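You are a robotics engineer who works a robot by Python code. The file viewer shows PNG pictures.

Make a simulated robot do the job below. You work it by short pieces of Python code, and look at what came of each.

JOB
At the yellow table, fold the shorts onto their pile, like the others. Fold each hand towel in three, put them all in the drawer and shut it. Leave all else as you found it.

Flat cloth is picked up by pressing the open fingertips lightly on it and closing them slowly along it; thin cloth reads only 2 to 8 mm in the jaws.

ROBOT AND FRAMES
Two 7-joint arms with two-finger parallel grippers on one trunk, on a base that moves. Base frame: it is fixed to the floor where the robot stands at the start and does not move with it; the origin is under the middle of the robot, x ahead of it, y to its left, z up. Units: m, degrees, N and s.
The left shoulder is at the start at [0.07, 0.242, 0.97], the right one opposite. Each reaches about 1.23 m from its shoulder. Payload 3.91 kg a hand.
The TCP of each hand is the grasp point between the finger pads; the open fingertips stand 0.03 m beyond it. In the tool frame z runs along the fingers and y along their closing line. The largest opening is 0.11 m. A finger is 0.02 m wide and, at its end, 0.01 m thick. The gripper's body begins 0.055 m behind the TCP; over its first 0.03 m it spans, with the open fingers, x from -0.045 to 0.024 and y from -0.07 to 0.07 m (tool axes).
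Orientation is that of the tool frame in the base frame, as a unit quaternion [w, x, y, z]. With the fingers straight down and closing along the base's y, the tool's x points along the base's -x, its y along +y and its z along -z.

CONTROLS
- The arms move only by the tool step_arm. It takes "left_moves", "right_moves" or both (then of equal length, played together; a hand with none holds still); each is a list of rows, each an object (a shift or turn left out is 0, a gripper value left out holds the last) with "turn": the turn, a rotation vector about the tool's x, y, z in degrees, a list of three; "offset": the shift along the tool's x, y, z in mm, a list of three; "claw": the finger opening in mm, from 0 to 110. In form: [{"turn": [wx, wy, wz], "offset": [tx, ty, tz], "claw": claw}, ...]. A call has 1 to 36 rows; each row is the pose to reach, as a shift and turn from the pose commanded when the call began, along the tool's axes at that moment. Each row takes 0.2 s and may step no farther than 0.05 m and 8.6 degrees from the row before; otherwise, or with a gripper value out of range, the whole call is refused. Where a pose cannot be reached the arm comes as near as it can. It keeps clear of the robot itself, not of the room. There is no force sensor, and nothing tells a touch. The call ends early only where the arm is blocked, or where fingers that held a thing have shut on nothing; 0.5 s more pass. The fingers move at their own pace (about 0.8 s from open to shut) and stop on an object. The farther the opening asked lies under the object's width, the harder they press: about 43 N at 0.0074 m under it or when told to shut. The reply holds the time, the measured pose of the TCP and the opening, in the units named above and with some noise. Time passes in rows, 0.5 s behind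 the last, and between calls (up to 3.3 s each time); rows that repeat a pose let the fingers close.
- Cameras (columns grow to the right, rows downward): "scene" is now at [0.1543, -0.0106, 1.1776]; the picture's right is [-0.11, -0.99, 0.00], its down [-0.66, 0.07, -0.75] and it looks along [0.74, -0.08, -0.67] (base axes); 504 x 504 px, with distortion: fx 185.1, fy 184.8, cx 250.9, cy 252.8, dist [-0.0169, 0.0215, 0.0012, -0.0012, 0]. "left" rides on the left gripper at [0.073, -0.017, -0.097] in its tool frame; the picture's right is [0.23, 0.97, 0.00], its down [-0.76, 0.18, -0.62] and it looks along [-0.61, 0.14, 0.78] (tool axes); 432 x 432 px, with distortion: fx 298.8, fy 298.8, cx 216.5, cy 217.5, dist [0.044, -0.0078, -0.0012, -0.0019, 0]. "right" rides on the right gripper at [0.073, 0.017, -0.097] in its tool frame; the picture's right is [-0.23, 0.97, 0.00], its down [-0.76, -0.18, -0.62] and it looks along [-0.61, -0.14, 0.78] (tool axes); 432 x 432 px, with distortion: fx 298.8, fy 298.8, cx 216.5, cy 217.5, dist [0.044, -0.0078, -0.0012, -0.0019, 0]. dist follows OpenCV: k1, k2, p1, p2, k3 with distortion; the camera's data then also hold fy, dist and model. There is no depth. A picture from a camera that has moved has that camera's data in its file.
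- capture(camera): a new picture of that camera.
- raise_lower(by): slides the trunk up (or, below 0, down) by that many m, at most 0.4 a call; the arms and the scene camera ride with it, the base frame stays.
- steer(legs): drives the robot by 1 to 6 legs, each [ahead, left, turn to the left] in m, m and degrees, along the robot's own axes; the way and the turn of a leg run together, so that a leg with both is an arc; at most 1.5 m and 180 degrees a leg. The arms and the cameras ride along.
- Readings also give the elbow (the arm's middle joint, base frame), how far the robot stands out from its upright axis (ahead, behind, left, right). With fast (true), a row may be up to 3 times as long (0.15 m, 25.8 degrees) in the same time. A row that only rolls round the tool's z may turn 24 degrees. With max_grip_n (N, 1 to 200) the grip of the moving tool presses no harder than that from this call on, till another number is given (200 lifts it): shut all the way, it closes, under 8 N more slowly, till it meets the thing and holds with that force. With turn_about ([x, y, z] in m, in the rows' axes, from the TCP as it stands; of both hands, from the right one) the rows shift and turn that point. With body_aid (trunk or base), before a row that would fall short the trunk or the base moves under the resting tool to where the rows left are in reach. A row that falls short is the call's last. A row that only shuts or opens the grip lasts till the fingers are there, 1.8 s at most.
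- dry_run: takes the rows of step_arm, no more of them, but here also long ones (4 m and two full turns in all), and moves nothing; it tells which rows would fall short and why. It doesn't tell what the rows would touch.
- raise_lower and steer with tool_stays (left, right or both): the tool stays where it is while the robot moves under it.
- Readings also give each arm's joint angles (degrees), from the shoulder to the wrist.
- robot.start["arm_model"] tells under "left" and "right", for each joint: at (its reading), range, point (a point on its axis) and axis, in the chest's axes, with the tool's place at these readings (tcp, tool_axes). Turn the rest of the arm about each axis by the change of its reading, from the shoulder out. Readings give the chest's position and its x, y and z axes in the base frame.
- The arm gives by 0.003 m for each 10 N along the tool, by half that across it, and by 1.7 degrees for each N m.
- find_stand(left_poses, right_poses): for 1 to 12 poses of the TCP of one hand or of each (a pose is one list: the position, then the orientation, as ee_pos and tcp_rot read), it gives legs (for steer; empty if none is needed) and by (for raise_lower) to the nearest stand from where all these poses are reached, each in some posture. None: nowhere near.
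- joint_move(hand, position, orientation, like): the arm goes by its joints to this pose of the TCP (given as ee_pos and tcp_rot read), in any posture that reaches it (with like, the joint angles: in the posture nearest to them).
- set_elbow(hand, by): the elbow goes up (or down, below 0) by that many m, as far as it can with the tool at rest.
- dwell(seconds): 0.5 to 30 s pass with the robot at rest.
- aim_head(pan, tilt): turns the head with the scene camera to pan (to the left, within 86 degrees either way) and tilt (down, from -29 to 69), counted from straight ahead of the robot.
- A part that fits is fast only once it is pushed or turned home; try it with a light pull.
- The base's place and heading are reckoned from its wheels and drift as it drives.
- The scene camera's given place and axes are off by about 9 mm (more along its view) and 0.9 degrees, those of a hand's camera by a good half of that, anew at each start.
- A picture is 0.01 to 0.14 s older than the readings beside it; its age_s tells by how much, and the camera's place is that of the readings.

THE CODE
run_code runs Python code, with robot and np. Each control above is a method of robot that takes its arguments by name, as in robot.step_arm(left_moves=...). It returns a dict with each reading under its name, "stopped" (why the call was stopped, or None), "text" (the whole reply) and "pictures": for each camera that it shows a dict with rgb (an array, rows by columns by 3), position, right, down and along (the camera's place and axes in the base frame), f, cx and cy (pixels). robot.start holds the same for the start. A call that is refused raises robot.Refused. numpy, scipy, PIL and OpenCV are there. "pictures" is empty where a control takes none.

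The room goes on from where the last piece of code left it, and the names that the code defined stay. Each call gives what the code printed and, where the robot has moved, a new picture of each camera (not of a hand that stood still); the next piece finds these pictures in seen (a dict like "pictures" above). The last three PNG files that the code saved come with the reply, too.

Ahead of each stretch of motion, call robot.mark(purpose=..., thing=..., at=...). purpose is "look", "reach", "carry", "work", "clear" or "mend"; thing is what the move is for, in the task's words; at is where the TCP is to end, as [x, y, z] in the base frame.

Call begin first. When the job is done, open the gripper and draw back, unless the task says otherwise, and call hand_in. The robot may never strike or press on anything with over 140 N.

Request:
begin()

```text
The code runs in /workdir/runs/start0.
clock: 0.0
left_ee_pos: [0.7653, 0.2658, 0.8368]
left_tcp_rot: [-0.001, 0.0, 1.0, 0.001]
left_gripper_width: 0.11
left_joint angles: [87.8, 51.5, -80.0, 105.5, -89.6, 98.1, -126.2]
left_elbow: [0.435, 0.643, 0.962]
right_ee_pos: [0.7008, -0.2661, 0.8503]
right_tcp_rot: [-0.001, 0.0, 1.0, 0.0]
right_gripper_width: 0.11
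right_joint angles: [89.0, 55.8, -79.9, 114.4, -87.1, 98.4, -121.2]
right_elbow: [0.405, -0.669, 0.97]
trunk travel left (down, up): [-0.415, 0.525]
robot x, y, heading: [0.0026, 0.0013, 0.1]
stands out: [0.82, 0.27, 0.73, 0.76]
chest position: [0.0091, -0.0001, 0.9691]
chest axes: [[1.0, 0.0, -0.0094], [0.0, 1.0, 0.0001], [0.0094, -0.0001, 1.0]]
head pan, tilt: [-6.4, 41.2]
at 0 s; pictures: scene, right, left
```

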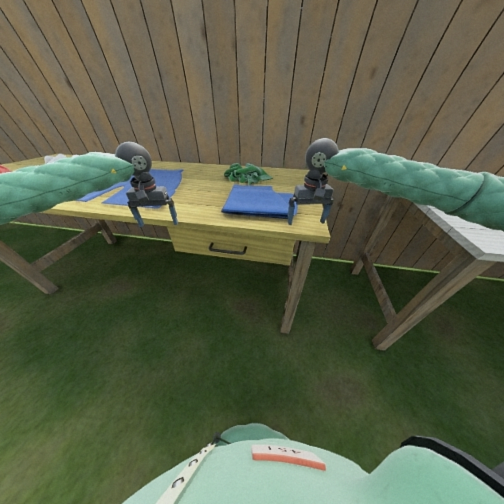

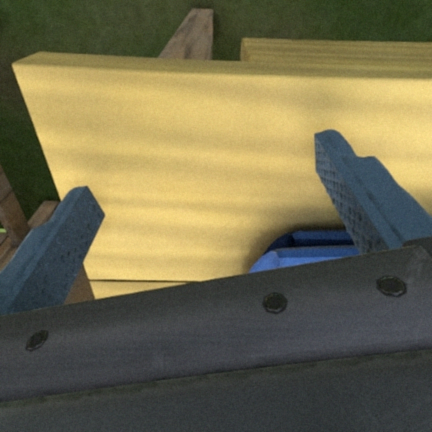

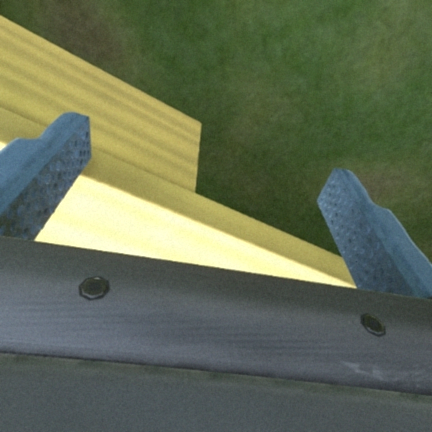

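```python
import numpy as np, cv2
from PIL import Image
s=robot.start
print(s.keys())
for k,v in s.items():
    if k not in('pictures',): print(k, v)
for c,p in s['pictures'].items():
    print(c,{k:(v if k!='rgb' else v.shape) for k,v in p.items()})
im=s['pictures']['scene']['rgb']
Image.fromarray(im).resize((1512,1512),Image.BICUBIC).save('a.png')
```

```text
dict_keys(['stopped', 'text', 'clock', 'left_ee_pos', 'left_tcp_rot', 'left_gripper_width', 'left_joint angles', 'left_elbow', 'right_ee_pos', 'right_tcp_rot', 'right_gripper_width', 'right_joint angles', 'right_elbow', 'trunk travel left (down, up)', 'robot x, y, heading', 'stands out', 'chest position', 'chest axes', 'head pan, tilt', 'pictures', 'arm_model'])
stopped None
text clock: 0.0
left_ee_pos: [0.7653, 0.2658, 0.8368]
left_tcp_rot: [-0.001, 0.0, 1.0, 0.001]
left_gripper_width: 0.11
left_joint angles: [87.8, 51.5, -80.0, 105.5, -89.6, 98.1, -126.2]
left_elbow: [0.435, 0.643, 0.962]
right_ee_pos: [0.7008, -0.2661, 0.8503]
right_tcp_rot: [-0.001, 0.0, 1.0, 0.0]
right_gripper_width: 0.11
right_joint angles: [89.0, 55.8, -79.9, 114.4, -87.1, 98.4, -121.2]
right_elbow: [0.405, -0.669, 0.97]
trunk travel left (down, up): [-0.415, 0.525]
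robot x, y, heading: [0.0026, 0.0013, 0.1]
stands out: [0.82, 0.27, 0.73, 0.76]
chest position: [0.0091, -0.0001, 0.9691]
chest axes: [[1.0, 0.0, -0.0094], [0.0, 1.0, 0.0001], [0.0094, -0.0001, 1.0]]
head pan, tilt: [-6.4, 41.2]
clock 0.0
left_ee_pos [0.7653, 0.2658, 0.8368]
left_tcp_rot [-0.001, 0.0, 1.0, 0.001]
left_gripper_width 0.11
left_joint angles [87.8, 51.5, -80.0, 105.5, -89.6, 98.1, -126.2]
left_elbow [0.435, 0.643, 0.962]
right_ee_pos [0.7008, -0.2661, 0.8503]
right_tcp_rot [-0.001, 0.0, 1.0, 0.0]
right_gripper_width 0.11
right_joint angles [89.0, 55.8, -79.9, 114.4, -87.1, 98.4, -121.2]
right_elbow [0.405, -0.669, 0.97]
trunk travel left (down, up) [-0.415, 0.525]
robot x, y, heading [0.0026, 0.0013, 0.1]
stands out [0.82, 0.27, 0.73, 0.76]
chest position [0.0091, -0.0001, 0.9691]
chest axes [[1.0, 0.0, -0.0094], [0.0, 1.0, 0.0001], [0.0094, -0.0001, 1.0]]
head pan, tilt [-6.4, 41.2]
arm_model {'left': {'at': [87.76, 51.53, -80.01, 105.53, -89.56, 98.06, -126.17], 'range': [[-66.0, 170.0], [-23.0, 147.0], [-147.0, 147.0], [2.0, 144.0], [-164.0, 164.0], [-115.0, 115.0], [-172.0, 172.0]], 'point': [[0.0609, 0.156, 0.0013], [0.0609, 0.2426, 0.0013], [0.1617, 0.3697, -0.0017], [0.4259, 0.6433, -0.0032], [0.5487, 0.5375, 0.0216], [0.7459, 0.2659, 0.0726], [0.7469, 0.266, 0.0176]], 'axis': [[0.0, -1.0, 0.0001], [0.0297, 0.0001, 0.9996], [-0.6218, -0.783, 0.0186], [0.1065, -0.1081, -0.9884], [-0.5811, 0.7999, -0.1501], [0.8076, 0.5895, 0.0148], [-0.0178, -0.0006, 0.9998]], 'slides': [False, False, False, False, False, False, False], 'tcp': [0.7493, 0.2661, -0.1174], 'tool_axes': [[-0.9998, 0.0008, -0.0178], [0.0008, 1.0, 0.0007], [0.0178, 0.0006, -0.9998]]}, 'right': {'at': [89.0, 55.76, -79.93, 114.44, -87.09, 98.4, -121.21], 'range': [[-66.0, 170.0], [-23.0, 147.0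], [-147.0, 147.0], [2.0, 144.0], [-164.0, 164.0], [-115.0, 115.0], [-172.0, 172.0]], 'point': [[0.0609, -0.1557, 0.0013], [0.0609, -0.2424, 0.0014], [0.1521, -0.3765, 0.0006], [0.3954, -0.6689, 0.0052], [0.5083, -0.5531, 0.0324], [0.6813, -0.2658, 0.085], [0.6822, -0.2658, 0.03]], 'axis': [[0.0, -1.0, 0.0001], [-0.008, -0.0001, -1.0], [0.5626, -0.8267, -0.0044], [-0.1366, -0.0982, 0.9857], [0.5095, 0.8464, 0.155], [-0.8554, 0.5178, -0.0155], [0.0179, -0.0003, -0.9998]], 'slides': [False, False, False, False, False, False, False], 'tcp': [0.6847, -0.2659, -0.105], 'tool_axes': [[-0.9998, -0.0005, -0.0179], [-0.0005, 1.0, -0.0003], [0.0179, -0.0003, -0.9998]]}}
scene {'position': array([ 0.1543, -0.0106,  1.1776]), 'right': array([-1.116e-01, -9.938e-01,  9.000e-04]), 'down': array([-0.662 ,  0.0736, -0.7459]), 'along': array([ 0.7412, -0.0838, -0.6661]), 'f': 185.1, 'cx': 250.9, 'cy': 252.8, 'fy': 184.8, 'dist': array([-0.0169,  0.0215,  0.0012, -0.0012,  0.    ]), 'model': 'radial', 'age_s': 0.024, 'rgb': (504, 504, 3)}
right {'position': array([ 0.6278, -0.2489,  0.9474]), 'right': array([ 2.283e-01,  9.735e-01, -6.000e-04]), 'down': array([ 0.7618, -0.1782,  0.6228]), 'along': array([ 0.6063, -0.1427, -0.7824]), 'f': 298.8, 'cx': 216.5, 'cy': 217.5, 'fy': 298.8, 'dist': array([ 0.044 , -0.0078, -0.0012, -0.0019,  0.    ]), 'model': 'radial', 'age_s': 0.022, 'rgb': (432, 432, 3)}
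left {'position': array([0.6932, 0.2485, 0.9347]), 'right': array([-2.248e-01,  9.744e-01,  5.000e-04]), 'down': array([0.7626, 0.1756, 0.6226]), 'along': array([ 0.6065,  0.1404, -0.7825]), 'f': 298.8, 'cx': 216.5, 'cy': 217.5, 'fy': 298.8, 'dist': array([ 0.044 , -0.0078, -0.0012, -0.0019,  0.    ]), 'model': 'radial', 'age_s': 0.043, 'rgb': (432, 432, 3)}
at 0 s; pictures: a.png
```

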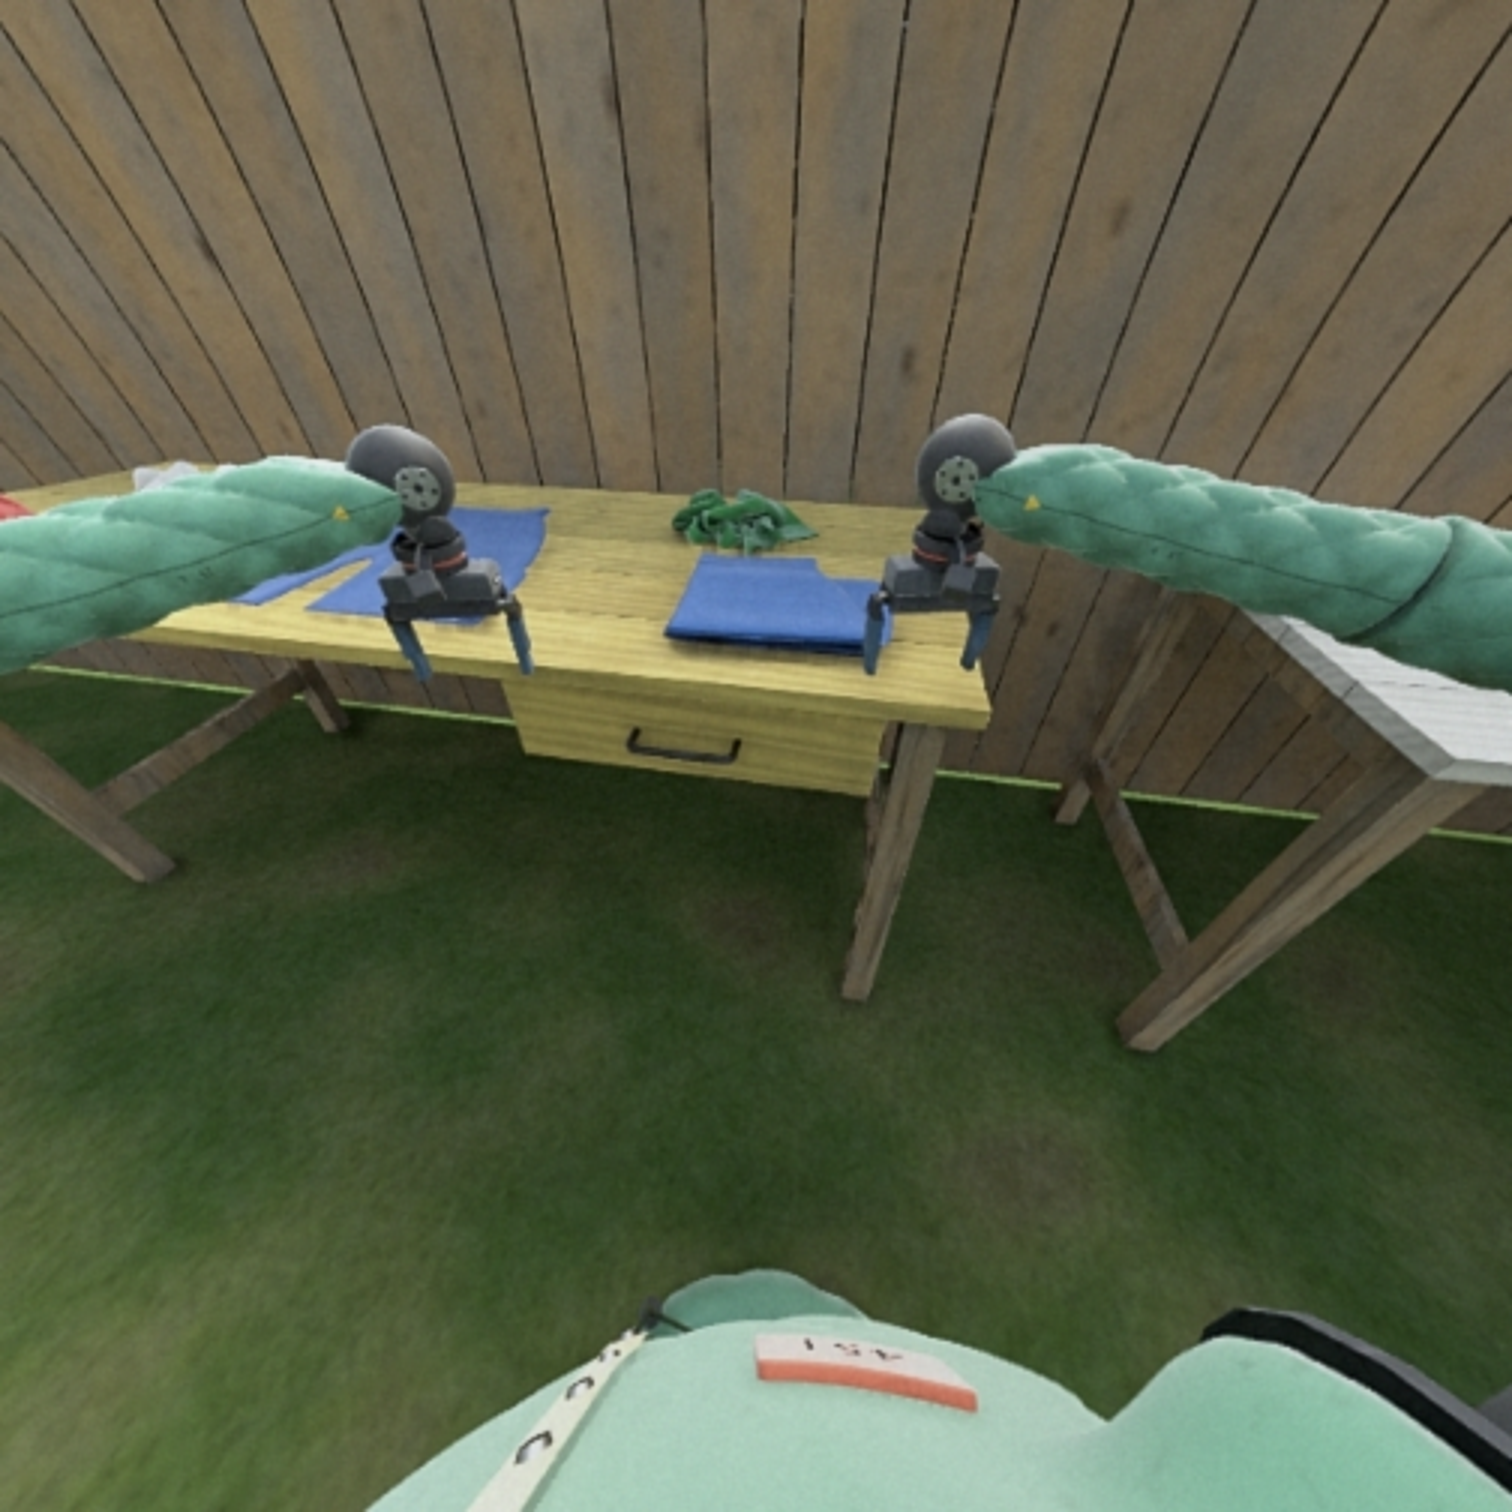

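```python
from scipy.spatial.transform import Rotation as Rot
def K(p): return np.array([[p['f'],0,p['cx']],[0,p.get('fy',p['f']),p['cy']],[0,0,1.]])
def Rc(p): return np.array([p['right'],p['down'],p['along']]).T
def ray(p,u,v):
    q=cv2.undistortPointsIter(np.array([[[u,v]]],float),K(p),np.array(p['dist'],float),None,None,(3,100,1e-9))[0,0]
    d=Rc(p)@np.array([q[0],q[1],1.]); return d/np.linalg.norm(d)
def onz(p,u,v,z):
    d=ray(p,u,v); o=np.array(p['position']); return o+d*(z-o[2])/d[2]
def proj(p,X):
    X=np.atleast_2d(np.array(X,float)); c=(X-np.array(p['position']))@Rc(p)
    x=c[:,0]/c[:,2]; y=c[:,1]/c[:,2]; k1,k2,p1,p2,k3=p['dist']; r2=x*x+y*y
    f=1+k1*r2+k2*r2**2+k3*r2**3
    xd=x*f+2*p1*x*y+p2*(r2+2*x*x); yd=y*f+p1*(r2+2*y*y)+2*p2*x*y
    uv=np.stack([xd*p['f']+p['cx'],yd*p.get('fy',p['f'])+p['cy']],1)
    uv[c[:,2]<=0]=-1e4
    return uv
def tri(obs):
    A=np.zeros((3,3));b=np.zeros(3)
    for p,u,v in obs:
        d=ray(p,u,v);M=np.eye(3)-np.outer(d,d);A+=M;b+=M@np.array(p['position'])
    X=np.linalg.solve(A,b)
    return X,[np.round(proj(p,X)[0]-[u,v],1) for p,u,v in obs]
def crop(p,u0,v0,u1,v1,sc,name,grid=True):
    im=p['rgb'][v0:v1,u0:u1]
    im=cv2.resize(im,None,fx=sc,fy=sc,interpolation=cv2.INTER_CUBIC)
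    if grid:
        st=10 if (u1-u0)<200 else 20
        for u in range((u0//st+1)*st,u1,st):
            x=int((u-u0+.5)*sc); cv2.line(im,(x,0),(x,8),(255,255,255),1); cv2.putText(im,str(u),(x-12,20),0,.35,(255,255,255),1)
        for v in range((v0//st+1)*st,v1,st):
            y=int((v-v0+.5)*sc); cv2.line(im,(0,y),(8,y),(255,255,255),1); cv2.putText(im,str(v),(10,y+4),0,.35,(255,255,255),1)
    Image.fromarray(im).save(name)
def ortho(p,x0,x1,y0,y1,z,res=0.001,name=None,grid=0.1):
    xs=np.arange(x1,x0,-res);ys=np.arange(y1,y0,-res)
    Y,X=np.meshgrid(ys,xs)
    uv=proj(p,np.stack([X.ravel(),Y.ravel(),np.full(X.size,z)],1)).reshape(X.shape+(2,)).astype(np.float32)
    im=cv2.remap(p['rgb'],uv[...,0],uv[...,1],cv2.INTER_CUBIC)
    raw=im.copy()
    if grid:
        ov=im.copy()
        for x in np.arange(np.ceil(x0/grid)*grid,x1,grid):
            r=int(round((x1-x)/res)); cv2.line(ov,(0,r),(im.shape[1],r),(255,255,255),1)
        for y in np.arange(np.ceil(y0/grid)*grid,y1,grid):
            c=int(round((y1-y)/res)); cv2.line(ov,(c,0),(c,im.shape[0]),(255,255,255),1)
        im=cv2.addWeighted(ov,.3,im,.7,0)
        for x in np.arange(np.ceil(x0/grid)*grid,x1,grid):
            r=int(round((x1-x)/res)); cv2.putText(im,'%.2f'%x,(2,r-2),0,.4,(255,255,255),1)
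        for y in np.arange(np.ceil(y0/grid)*grid,y1,grid):
            c=int(round((y1-y)/res)); cv2.putText(im,'%.2f'%y,(c+2,12),0,.4,(255,255,255),1)
    if name: Image.fromarray(im).save(name)
    return raw
P0=s['pictures']
crop(P0['scene'],150,140,350,290,7,'a.png')
crop(P0['right'],0,0,432,432,3,'b.png')
crop(P0['scene'],0,130,200,260,7,'c.png')
```

```text
at 0 s; pictures: a.png, b.png, c.png
```

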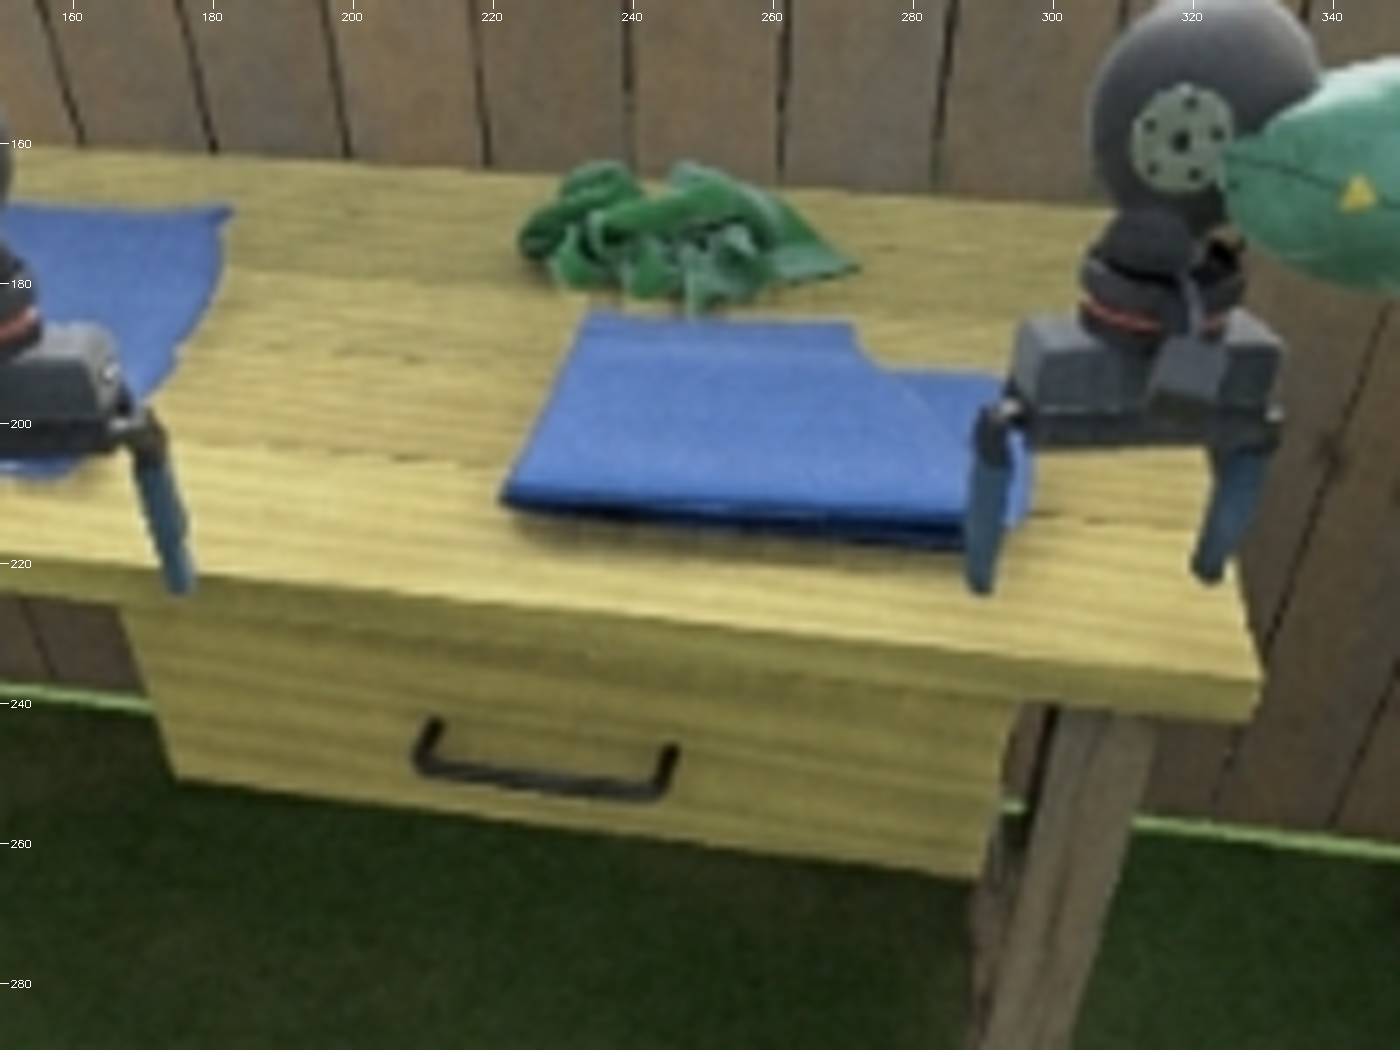

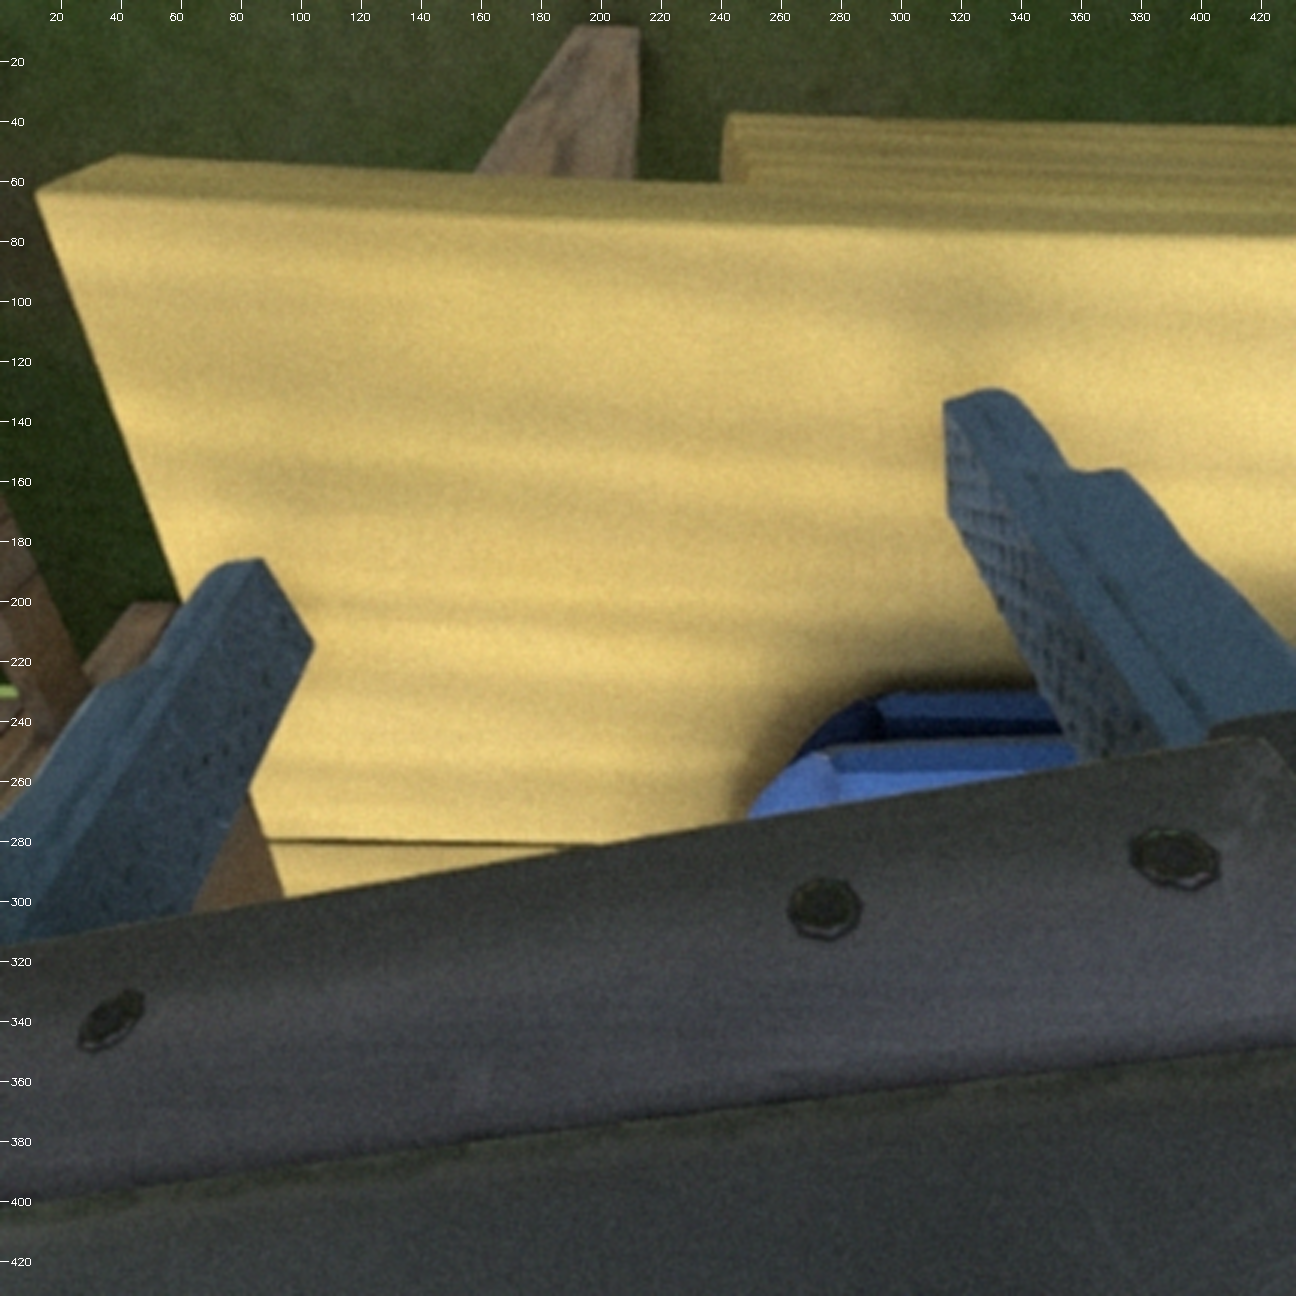

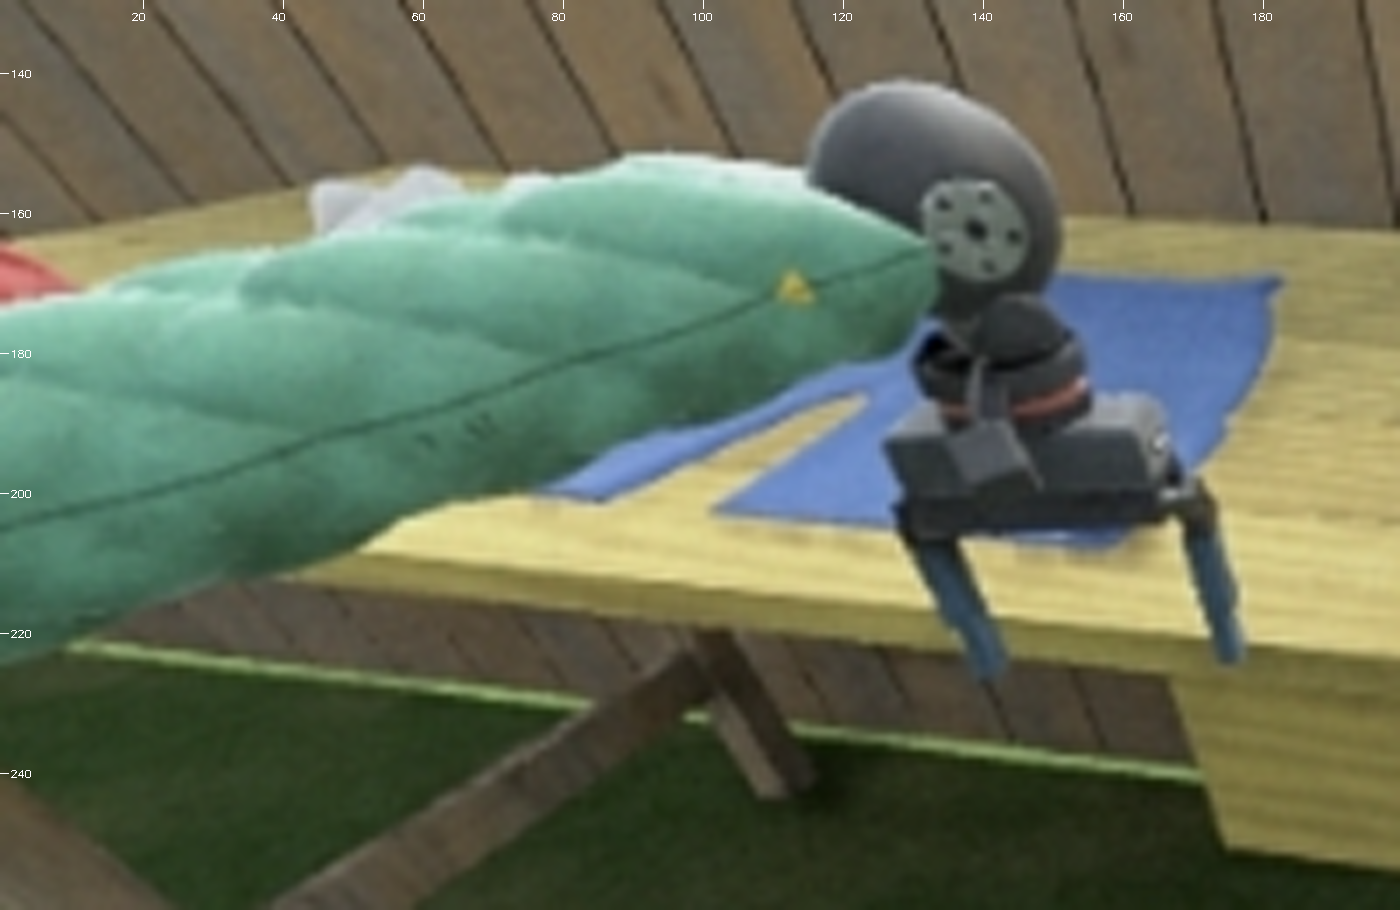

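```python
S,R_,L_=P0['scene'],P0['right'],P0['left']
print('corner top',tri([(S,329.3,235.8),(R_,11.5,63.5)]))
print('corner bot',tri([(S,328,242),(R_,38,51.5)]))
print('drawer br',tri([(S,289,264.5),(R_,243,37.5)]))
print('drawer bl',tri([(S,174.5,250),(L_,201,122)]))
for z in (0.76,0.78,0.8):
    print(z,[np.round(onz(S,*q,z),3) for q in [(329.3,235.8),(150,218.5),(52,207.5),(160,160),(300,168)]])
print(onz(S,285,332,0),onz(S,50,293,0),onz(S,110,243,0))
```

```text
corner top (array([ 0.6383974 , -0.34244619,  0.79618765]), [array([ 0.8, -0.3]), array([ 7.4, -0.9])])
corner bot (array([ 0.63821597, -0.34485711,  0.76791347]), [array([ 0.5, -0.2]), array([ 4.1, -0.2])])
drawer br (array([ 0.67818205, -0.23315539,  0.62367465]), [array([0.5, 0.2]), array([2.4, 0.9])])
drawer bl (array([0.80666722, 0.25745724, 0.64090235]), [array([-0.3,  0.2]), array([-1.5,  0.5])])
0.76 [array([ 0.683, -0.37 ,  0.76 ]), array([0.887, 0.342, 0.76 ]), array([1.033, 0.809, 0.76 ]), array([1.779, 0.519, 0.76 ]), array([ 1.474, -0.508,  0.76 ])]
0.78 [array([ 0.657, -0.353,  0.78 ]), array([0.852, 0.325, 0.78 ]), array([0.991, 0.769, 0.78 ]), array([1.702, 0.493, 0.78 ]), array([ 1.411, -0.484,  0.78 ])]
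0.8 [array([ 0.632, -0.335,  0.8  ]), array([0.817, 0.308, 0.8  ]), array([0.948, 0.73 , 0.8  ]), array([1.624, 0.468, 0.8  ]), array([ 1.348, -0.46 ,  0.8  ])]
[ 0.67550579 -0.29236139  0.        ] [1.17976589 1.40753192 0.        ] [1.77362653 1.24594143 0.        ]
at 0 s; pictures: none, as the robot has not moved
```

```python
robot.mark(purpose='look',thing='yellow table',at=[0.765,0.266,1.187])
r=robot.raise_lower(by=0.35); print(r['text'])
r=robot.aim_head(pan=15,tilt=42); print(r['text'])
S1=r['pictures']['scene'] if 'scene' in r['pictures'] else robot.capture(camera='scene')['pictures']['scene']
crop(S1,0,120,504,400,3,'a.png')
ortho(S1,0.5,1.9,-0.6,1.7,0.795,0.0016,'b.png');
```

```text
clock: 4.6
left_ee_pos: [0.7656, 0.2661, 1.186]
left_tcp_rot: [-0.001, 0.0, 1.0, 0.0]
left_gripper_width: 0.11
left_joint angles: [87.6, 51.8, -79.9, 106.0, -89.5, 98.1, -126.0]
left_elbow: [0.433, 0.645, 1.311]
right_ee_pos: [0.7019, -0.2665, 1.1997]
right_tcp_rot: [-0.002, 0.0, 1.0, 0.0]
right_gripper_width: 0.11
right_joint angles: [88.9, 55.9, -79.8, 114.8, -87.0, 98.5, -121.1]
right_elbow: [0.403, -0.67, 1.32]
trunk travel left (down, up): [-0.765, 0.175]
robot x, y, heading: [0.0026, 0.0013, 0.1]
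stands out: [0.83, 0.27, 0.73, 0.76]
chest position: [0.0128, -0.0002, 1.3191]
chest axes: [[1.0, 0.0, -0.0097], [0.0001, 1.0, 0.0001], [0.0097, -0.0001, 1.0]]
head pan, tilt: [-6.4, 41.2]
clock: 5.8
left_ee_pos: [0.7654, 0.266, 1.1866]
left_tcp_rot: [-0.001, 0.0, 1.0, 0.001]
left_gripper_width: 0.11
left_joint angles: [87.7, 51.8, -79.9, 106.0, -89.5, 98.1, -125.9]
left_elbow: [0.433, 0.645, 1.312]
right_ee_pos: [0.7011, -0.2665, 1.1999]
right_tcp_rot: [-0.001, 0.0, 1.0, 0.0]
right_gripper_width: 0.11
right_joint angles: [88.9, 56.0, -79.8, 114.9, -87.0, 98.4, -121.0]
right_elbow: [0.403, -0.67, 1.32]
trunk travel left (down, up): [-0.765, 0.175]
robot x, y, heading: [0.0026, 0.0013, 0.1]
stands out: [0.83, 0.27, 0.73, 0.76]
chest position: [0.0126, -0.0002, 1.3191]
chest axes: [[1.0, 0.0, -0.0095], [0.0, 1.0, 0.0001], [0.0095, -0.0001, 1.0]]
head pan, tilt: [14.9, 42.0]
at 6 s; pictures: scene, right, left, a.png, b.png
```

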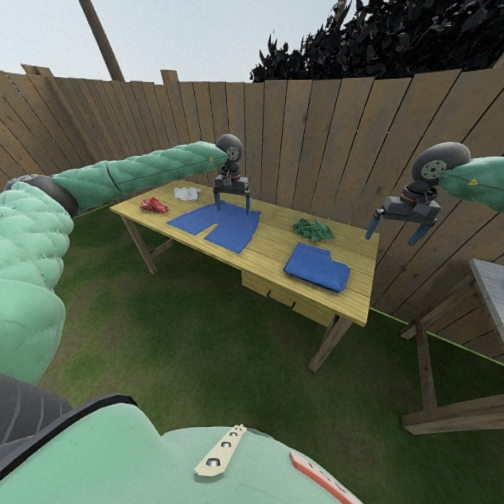

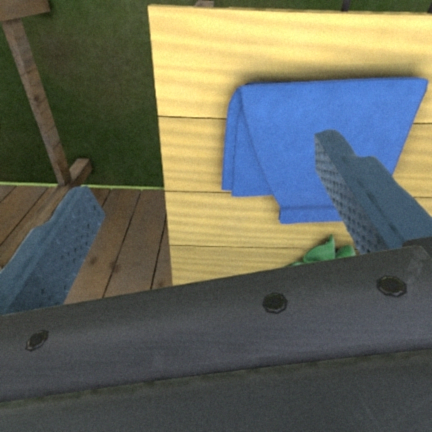

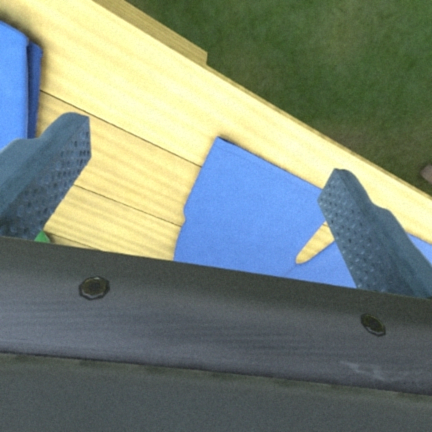

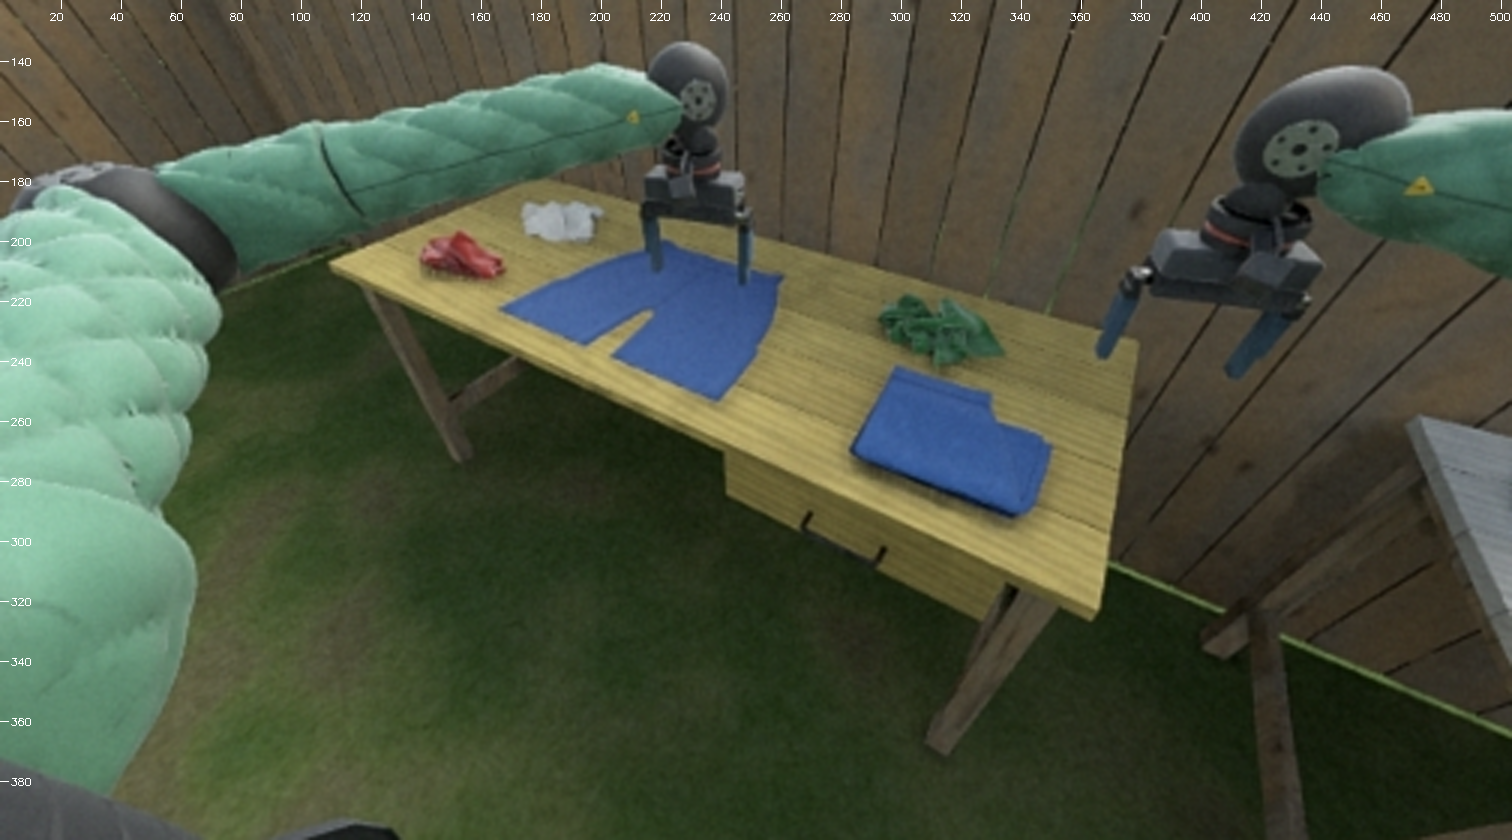

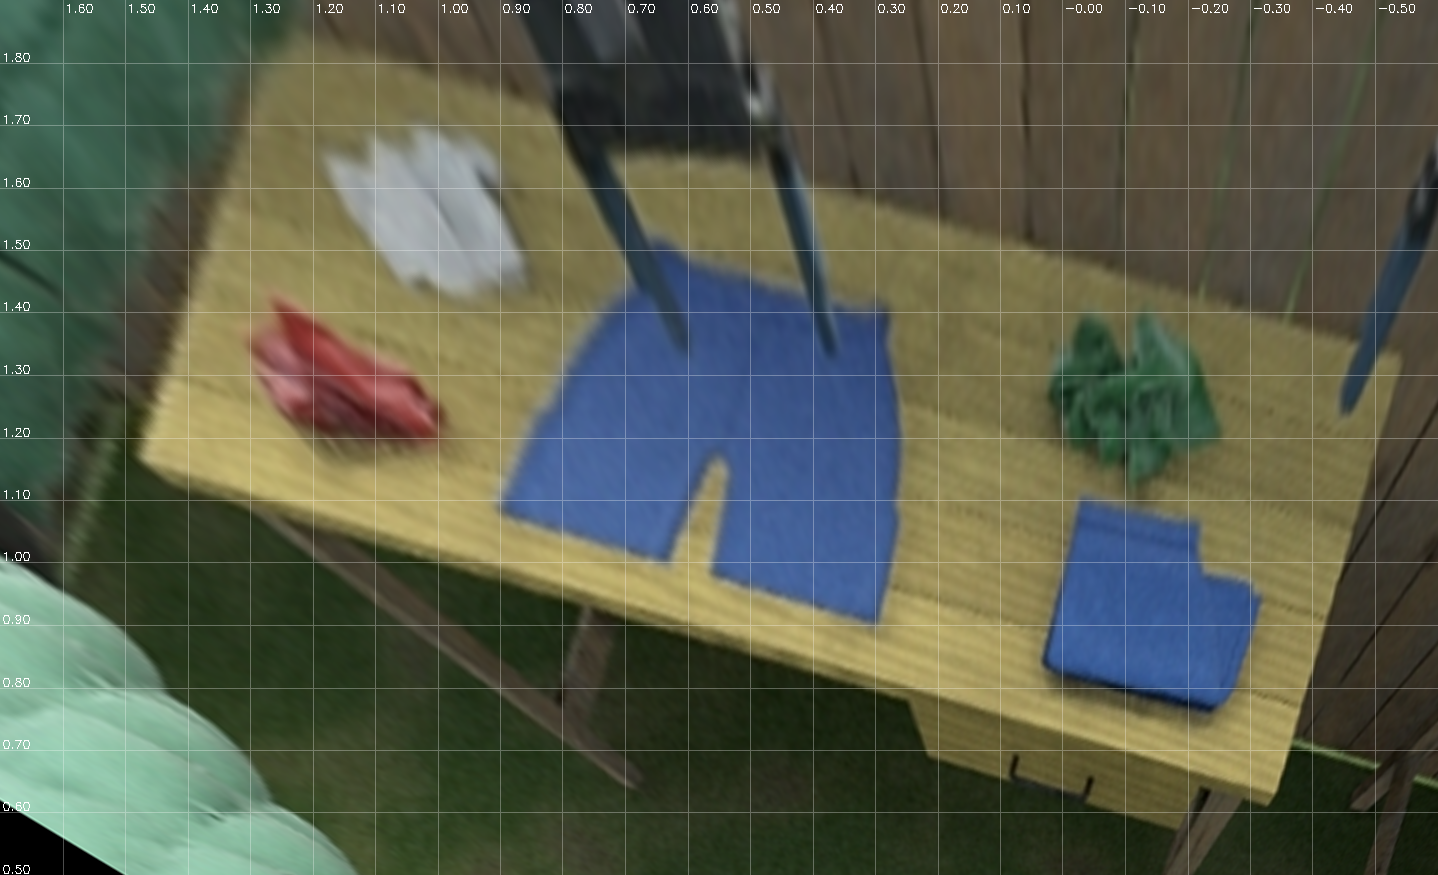

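```python
P1=dict(seen)
S1=P1['scene'];R1=P1['right'];L1=P1['left']
crop(R1,120,0,432,300,4,'a.png')
crop(S1,270,205,390,330,10,'b.png')
crop(S1,100,170,280,270,8,'c.png')
```

```text
at 6 s; pictures: a.png, b.png, c.png
```

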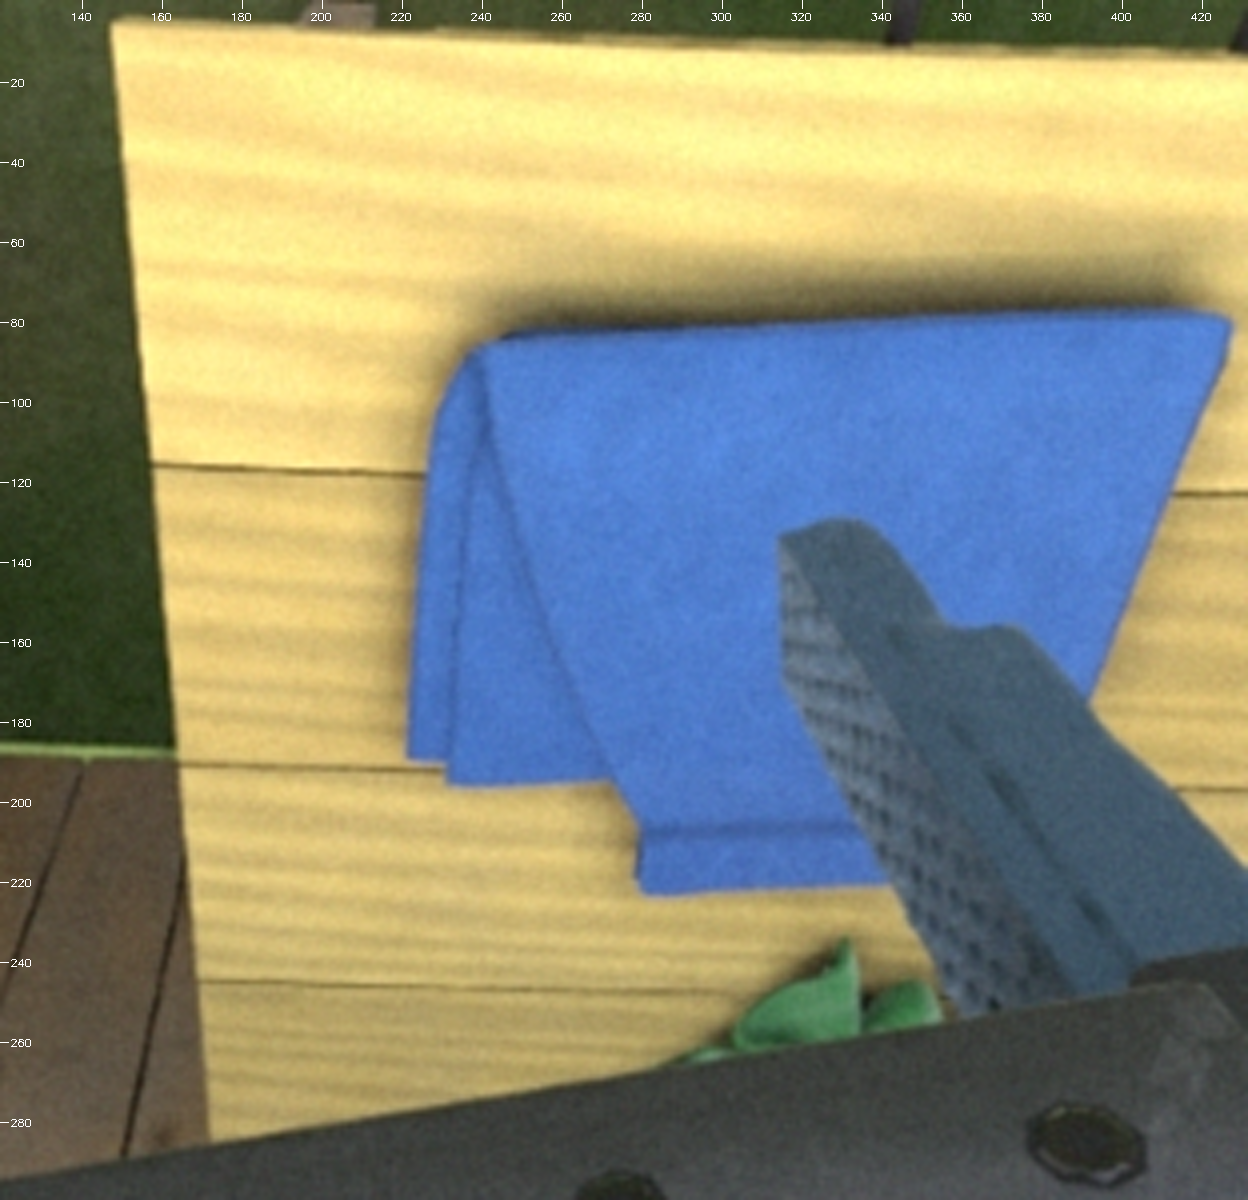

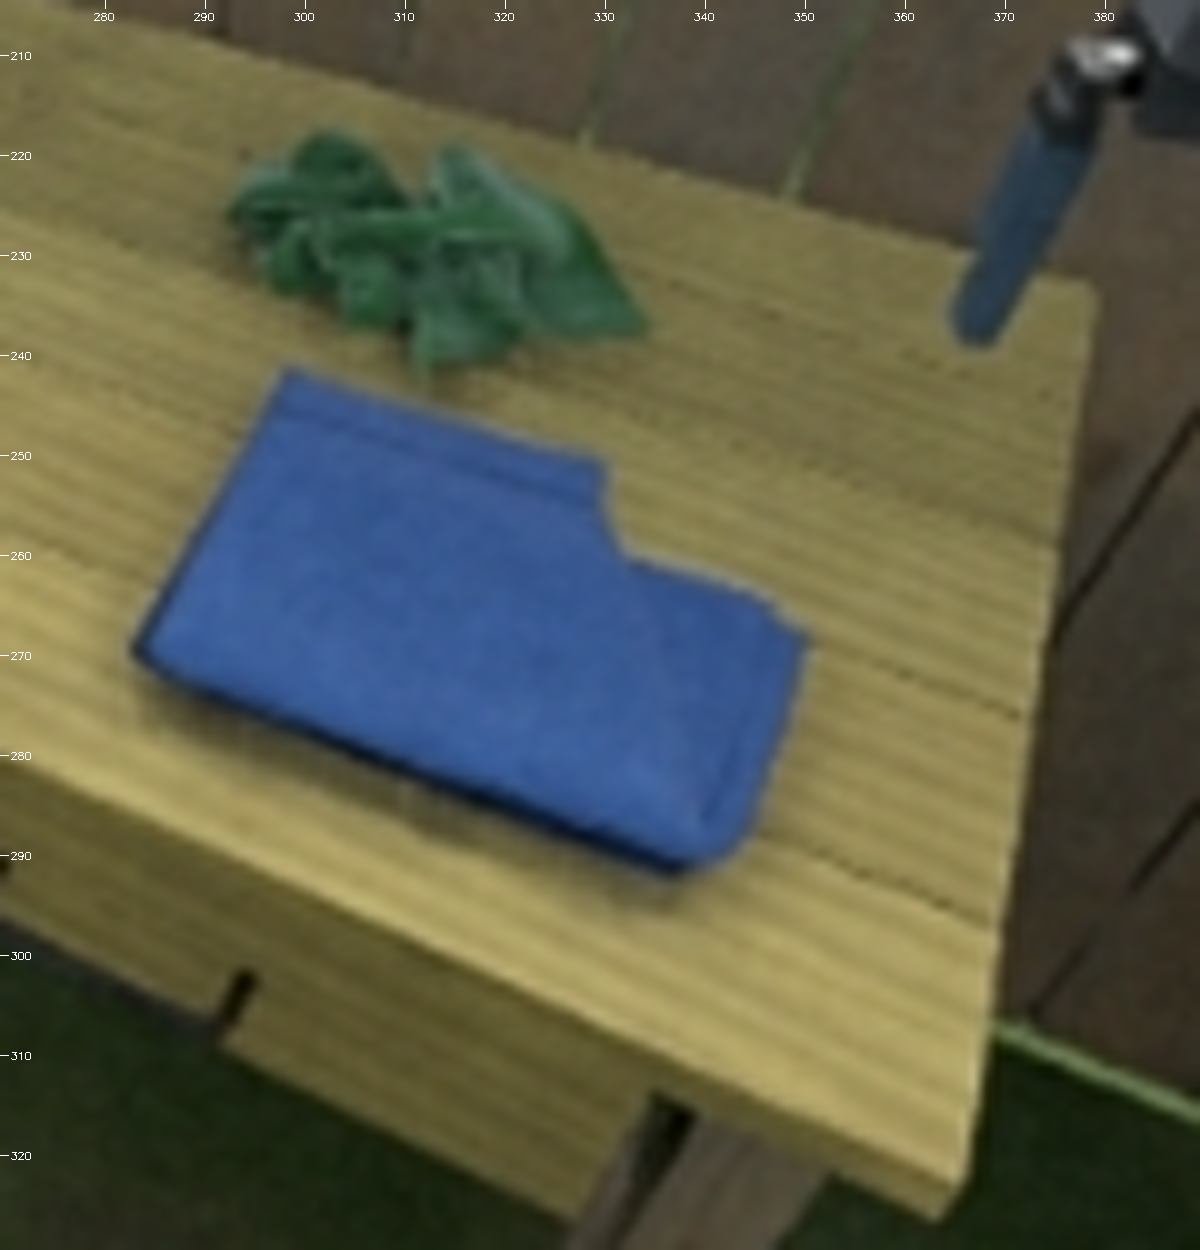

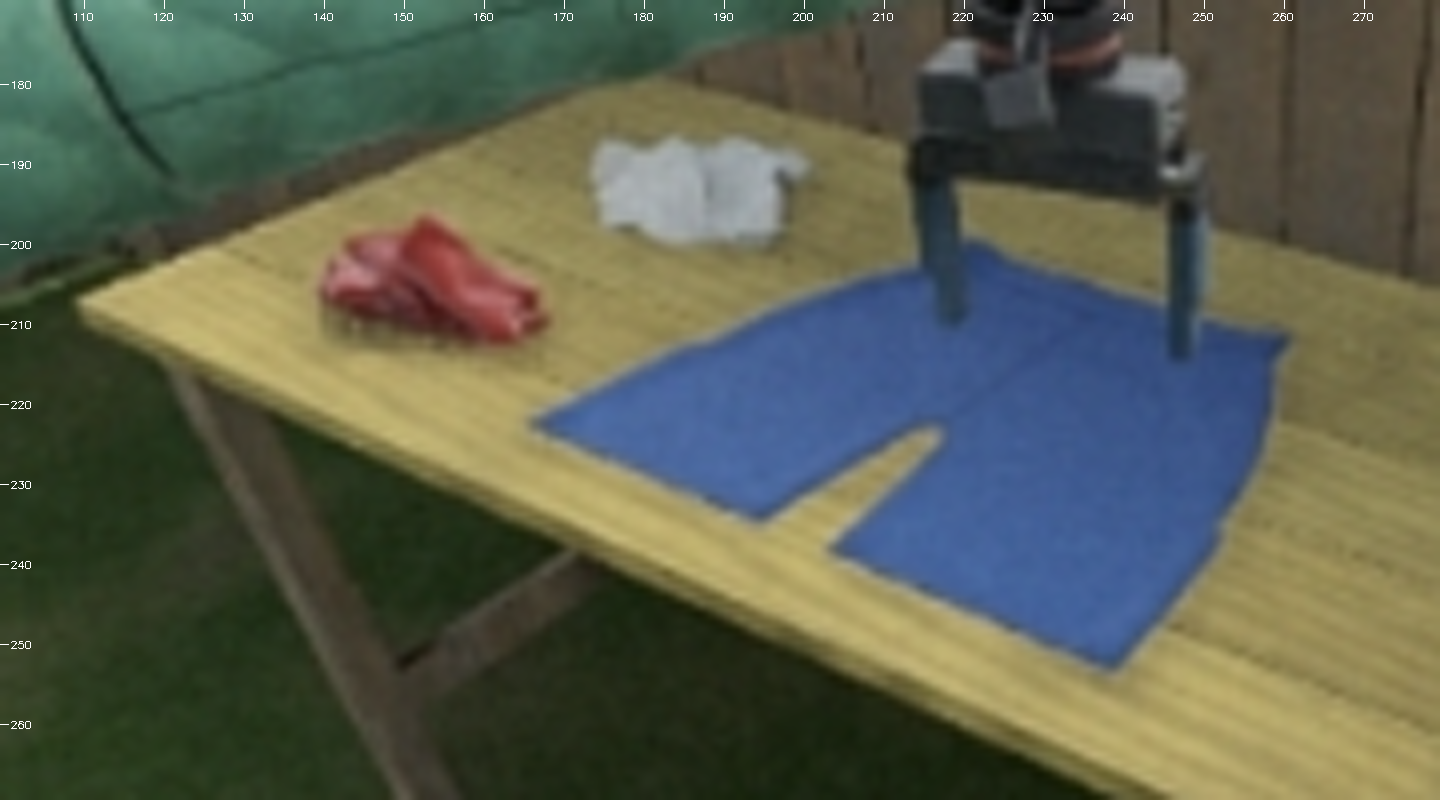

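```python
print('corner',tri([(S,329.3,235.8),(R_,11.5,63.5),(R1,147.5,6),(S1,366,322.5)]))
print('corner hand only',tri([(R_,11.5,63.5),(R1,147.5,6)]))
print('seam1',tri([(R_,89,279),(R1,157.5,115.5),(S1,369.2,297)]))
print('waist R corner',tri([(S,271.3,185.5),(R1,280,223),(S1,330,250.7)]))
print('hem corner top pair',tri([(R1,231.5,195.5),(S1,346.5,264.7)]))
print('hem corner low pair',tri([(R1,221.5,189),(S1,350.5,268)]))
print('fold L',tri([(S,221,210),(R1,427,80),(S1,283,269)]))
print('far R corner',tri([(S1,379.3,233.5)]*1+[(S,324,170)])[0])
print('shorts hem R', tri([(S,158.5,207.5),(S1,238.7,253),(L1,218,137)]))
print('shorts waist R', tri([(S,183,169),(S1,261,211.5)]))
print('crotch', tri([(S,123.5,186),(S1,217,222.7),(L1,297,264)]))
print('handle', tri([(S,211.7,242.5),(S1,270,290.5)]), tri([(S,245.5,246.5),(S1,294.3,301.8)]))
for q in [(379.3,233.5),(366,322.5),(109,207),(181,179),(241,267)]: print(q,onz(S1,*q,0.795))
```

```text
corner (array([ 0.63916596, -0.34558875,  0.79195398]), [array([1.3, 0.5]), array([7. , 0.5]), array([ 1.8, -1.1]), array([ 0.5, -0.7])])
corner hand only (array([ 0.63904926, -0.34856293,  0.79181908]), [array([1.2, 1.6]), array([-0.3, -0.6])])
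seam1 (array([ 0.78215958, -0.38682593,  0.78993245]), [array([ 1.1, -5.3]), array([ 0.7, -0.7]), array([ 0.8, -0.8])])
waist R corner (array([ 1.04059014, -0.21195784,  0.817333  ]), [array([-0.1,  0.2]), array([-0.4, -1.1]), array([ 0.1, -0.6])])
hem corner top pair (array([ 0.96577717, -0.29914066,  0.79643282]), [array([-0.7, -0.4]), array([-0.2, -0.2])])
hem corner low pair (array([ 0.94460124, -0.31598901,  0.79761346]), [array([-1.2, -0.6]), array([-0.4, -0.4])])
fold L (array([0.82227619, 0.0308857 , 0.81560929]), [array([0.6, 0.2]), array([3. , 1.4]), array([0.1, 0.5])])
far R corner [ 1.27715836 -0.55378573  0.81360711]
shorts hem R (array([0.89694387, 0.29667577, 0.8034023 ]), [array([-0.4,  0.1]), array([-0.1, -0. ]), array([-1.2,  0.2])])
shorts waist R (array([1.38468598, 0.27202908, 0.80653507]), [array([-0.2,  0. ]), array([ 0.1, -0. ])])
crotch (array([1.16517519, 0.54471484, 0.79930224]), [array([-1.5,  0. ]), array([-0.2, -0. ]), array([-3.6,  0. ])])
handle (array([0.74921272, 0.0796797 , 0.71429787]), [array([ 0.2, -0. ]), array([-0.1,  0. ])]) (array([ 0.71717855, -0.05276888,  0.70744049]), [array([ 0., -0.]), array([-0.,  0.])])
(379.3, 233.5) [ 1.32611122 -0.54352156  0.795     ]
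(366, 322.5) [ 0.63340555 -0.34159307  0.795     ]
(109, 207) [1.16553667 1.47780712 0.795     ]
(181, 179) [1.8466678  1.23162135 0.795     ]
(241, 267) [0.80204444 0.25315277 0.795     ]
at 6 s; pictures: none, as the robot has not moved
```

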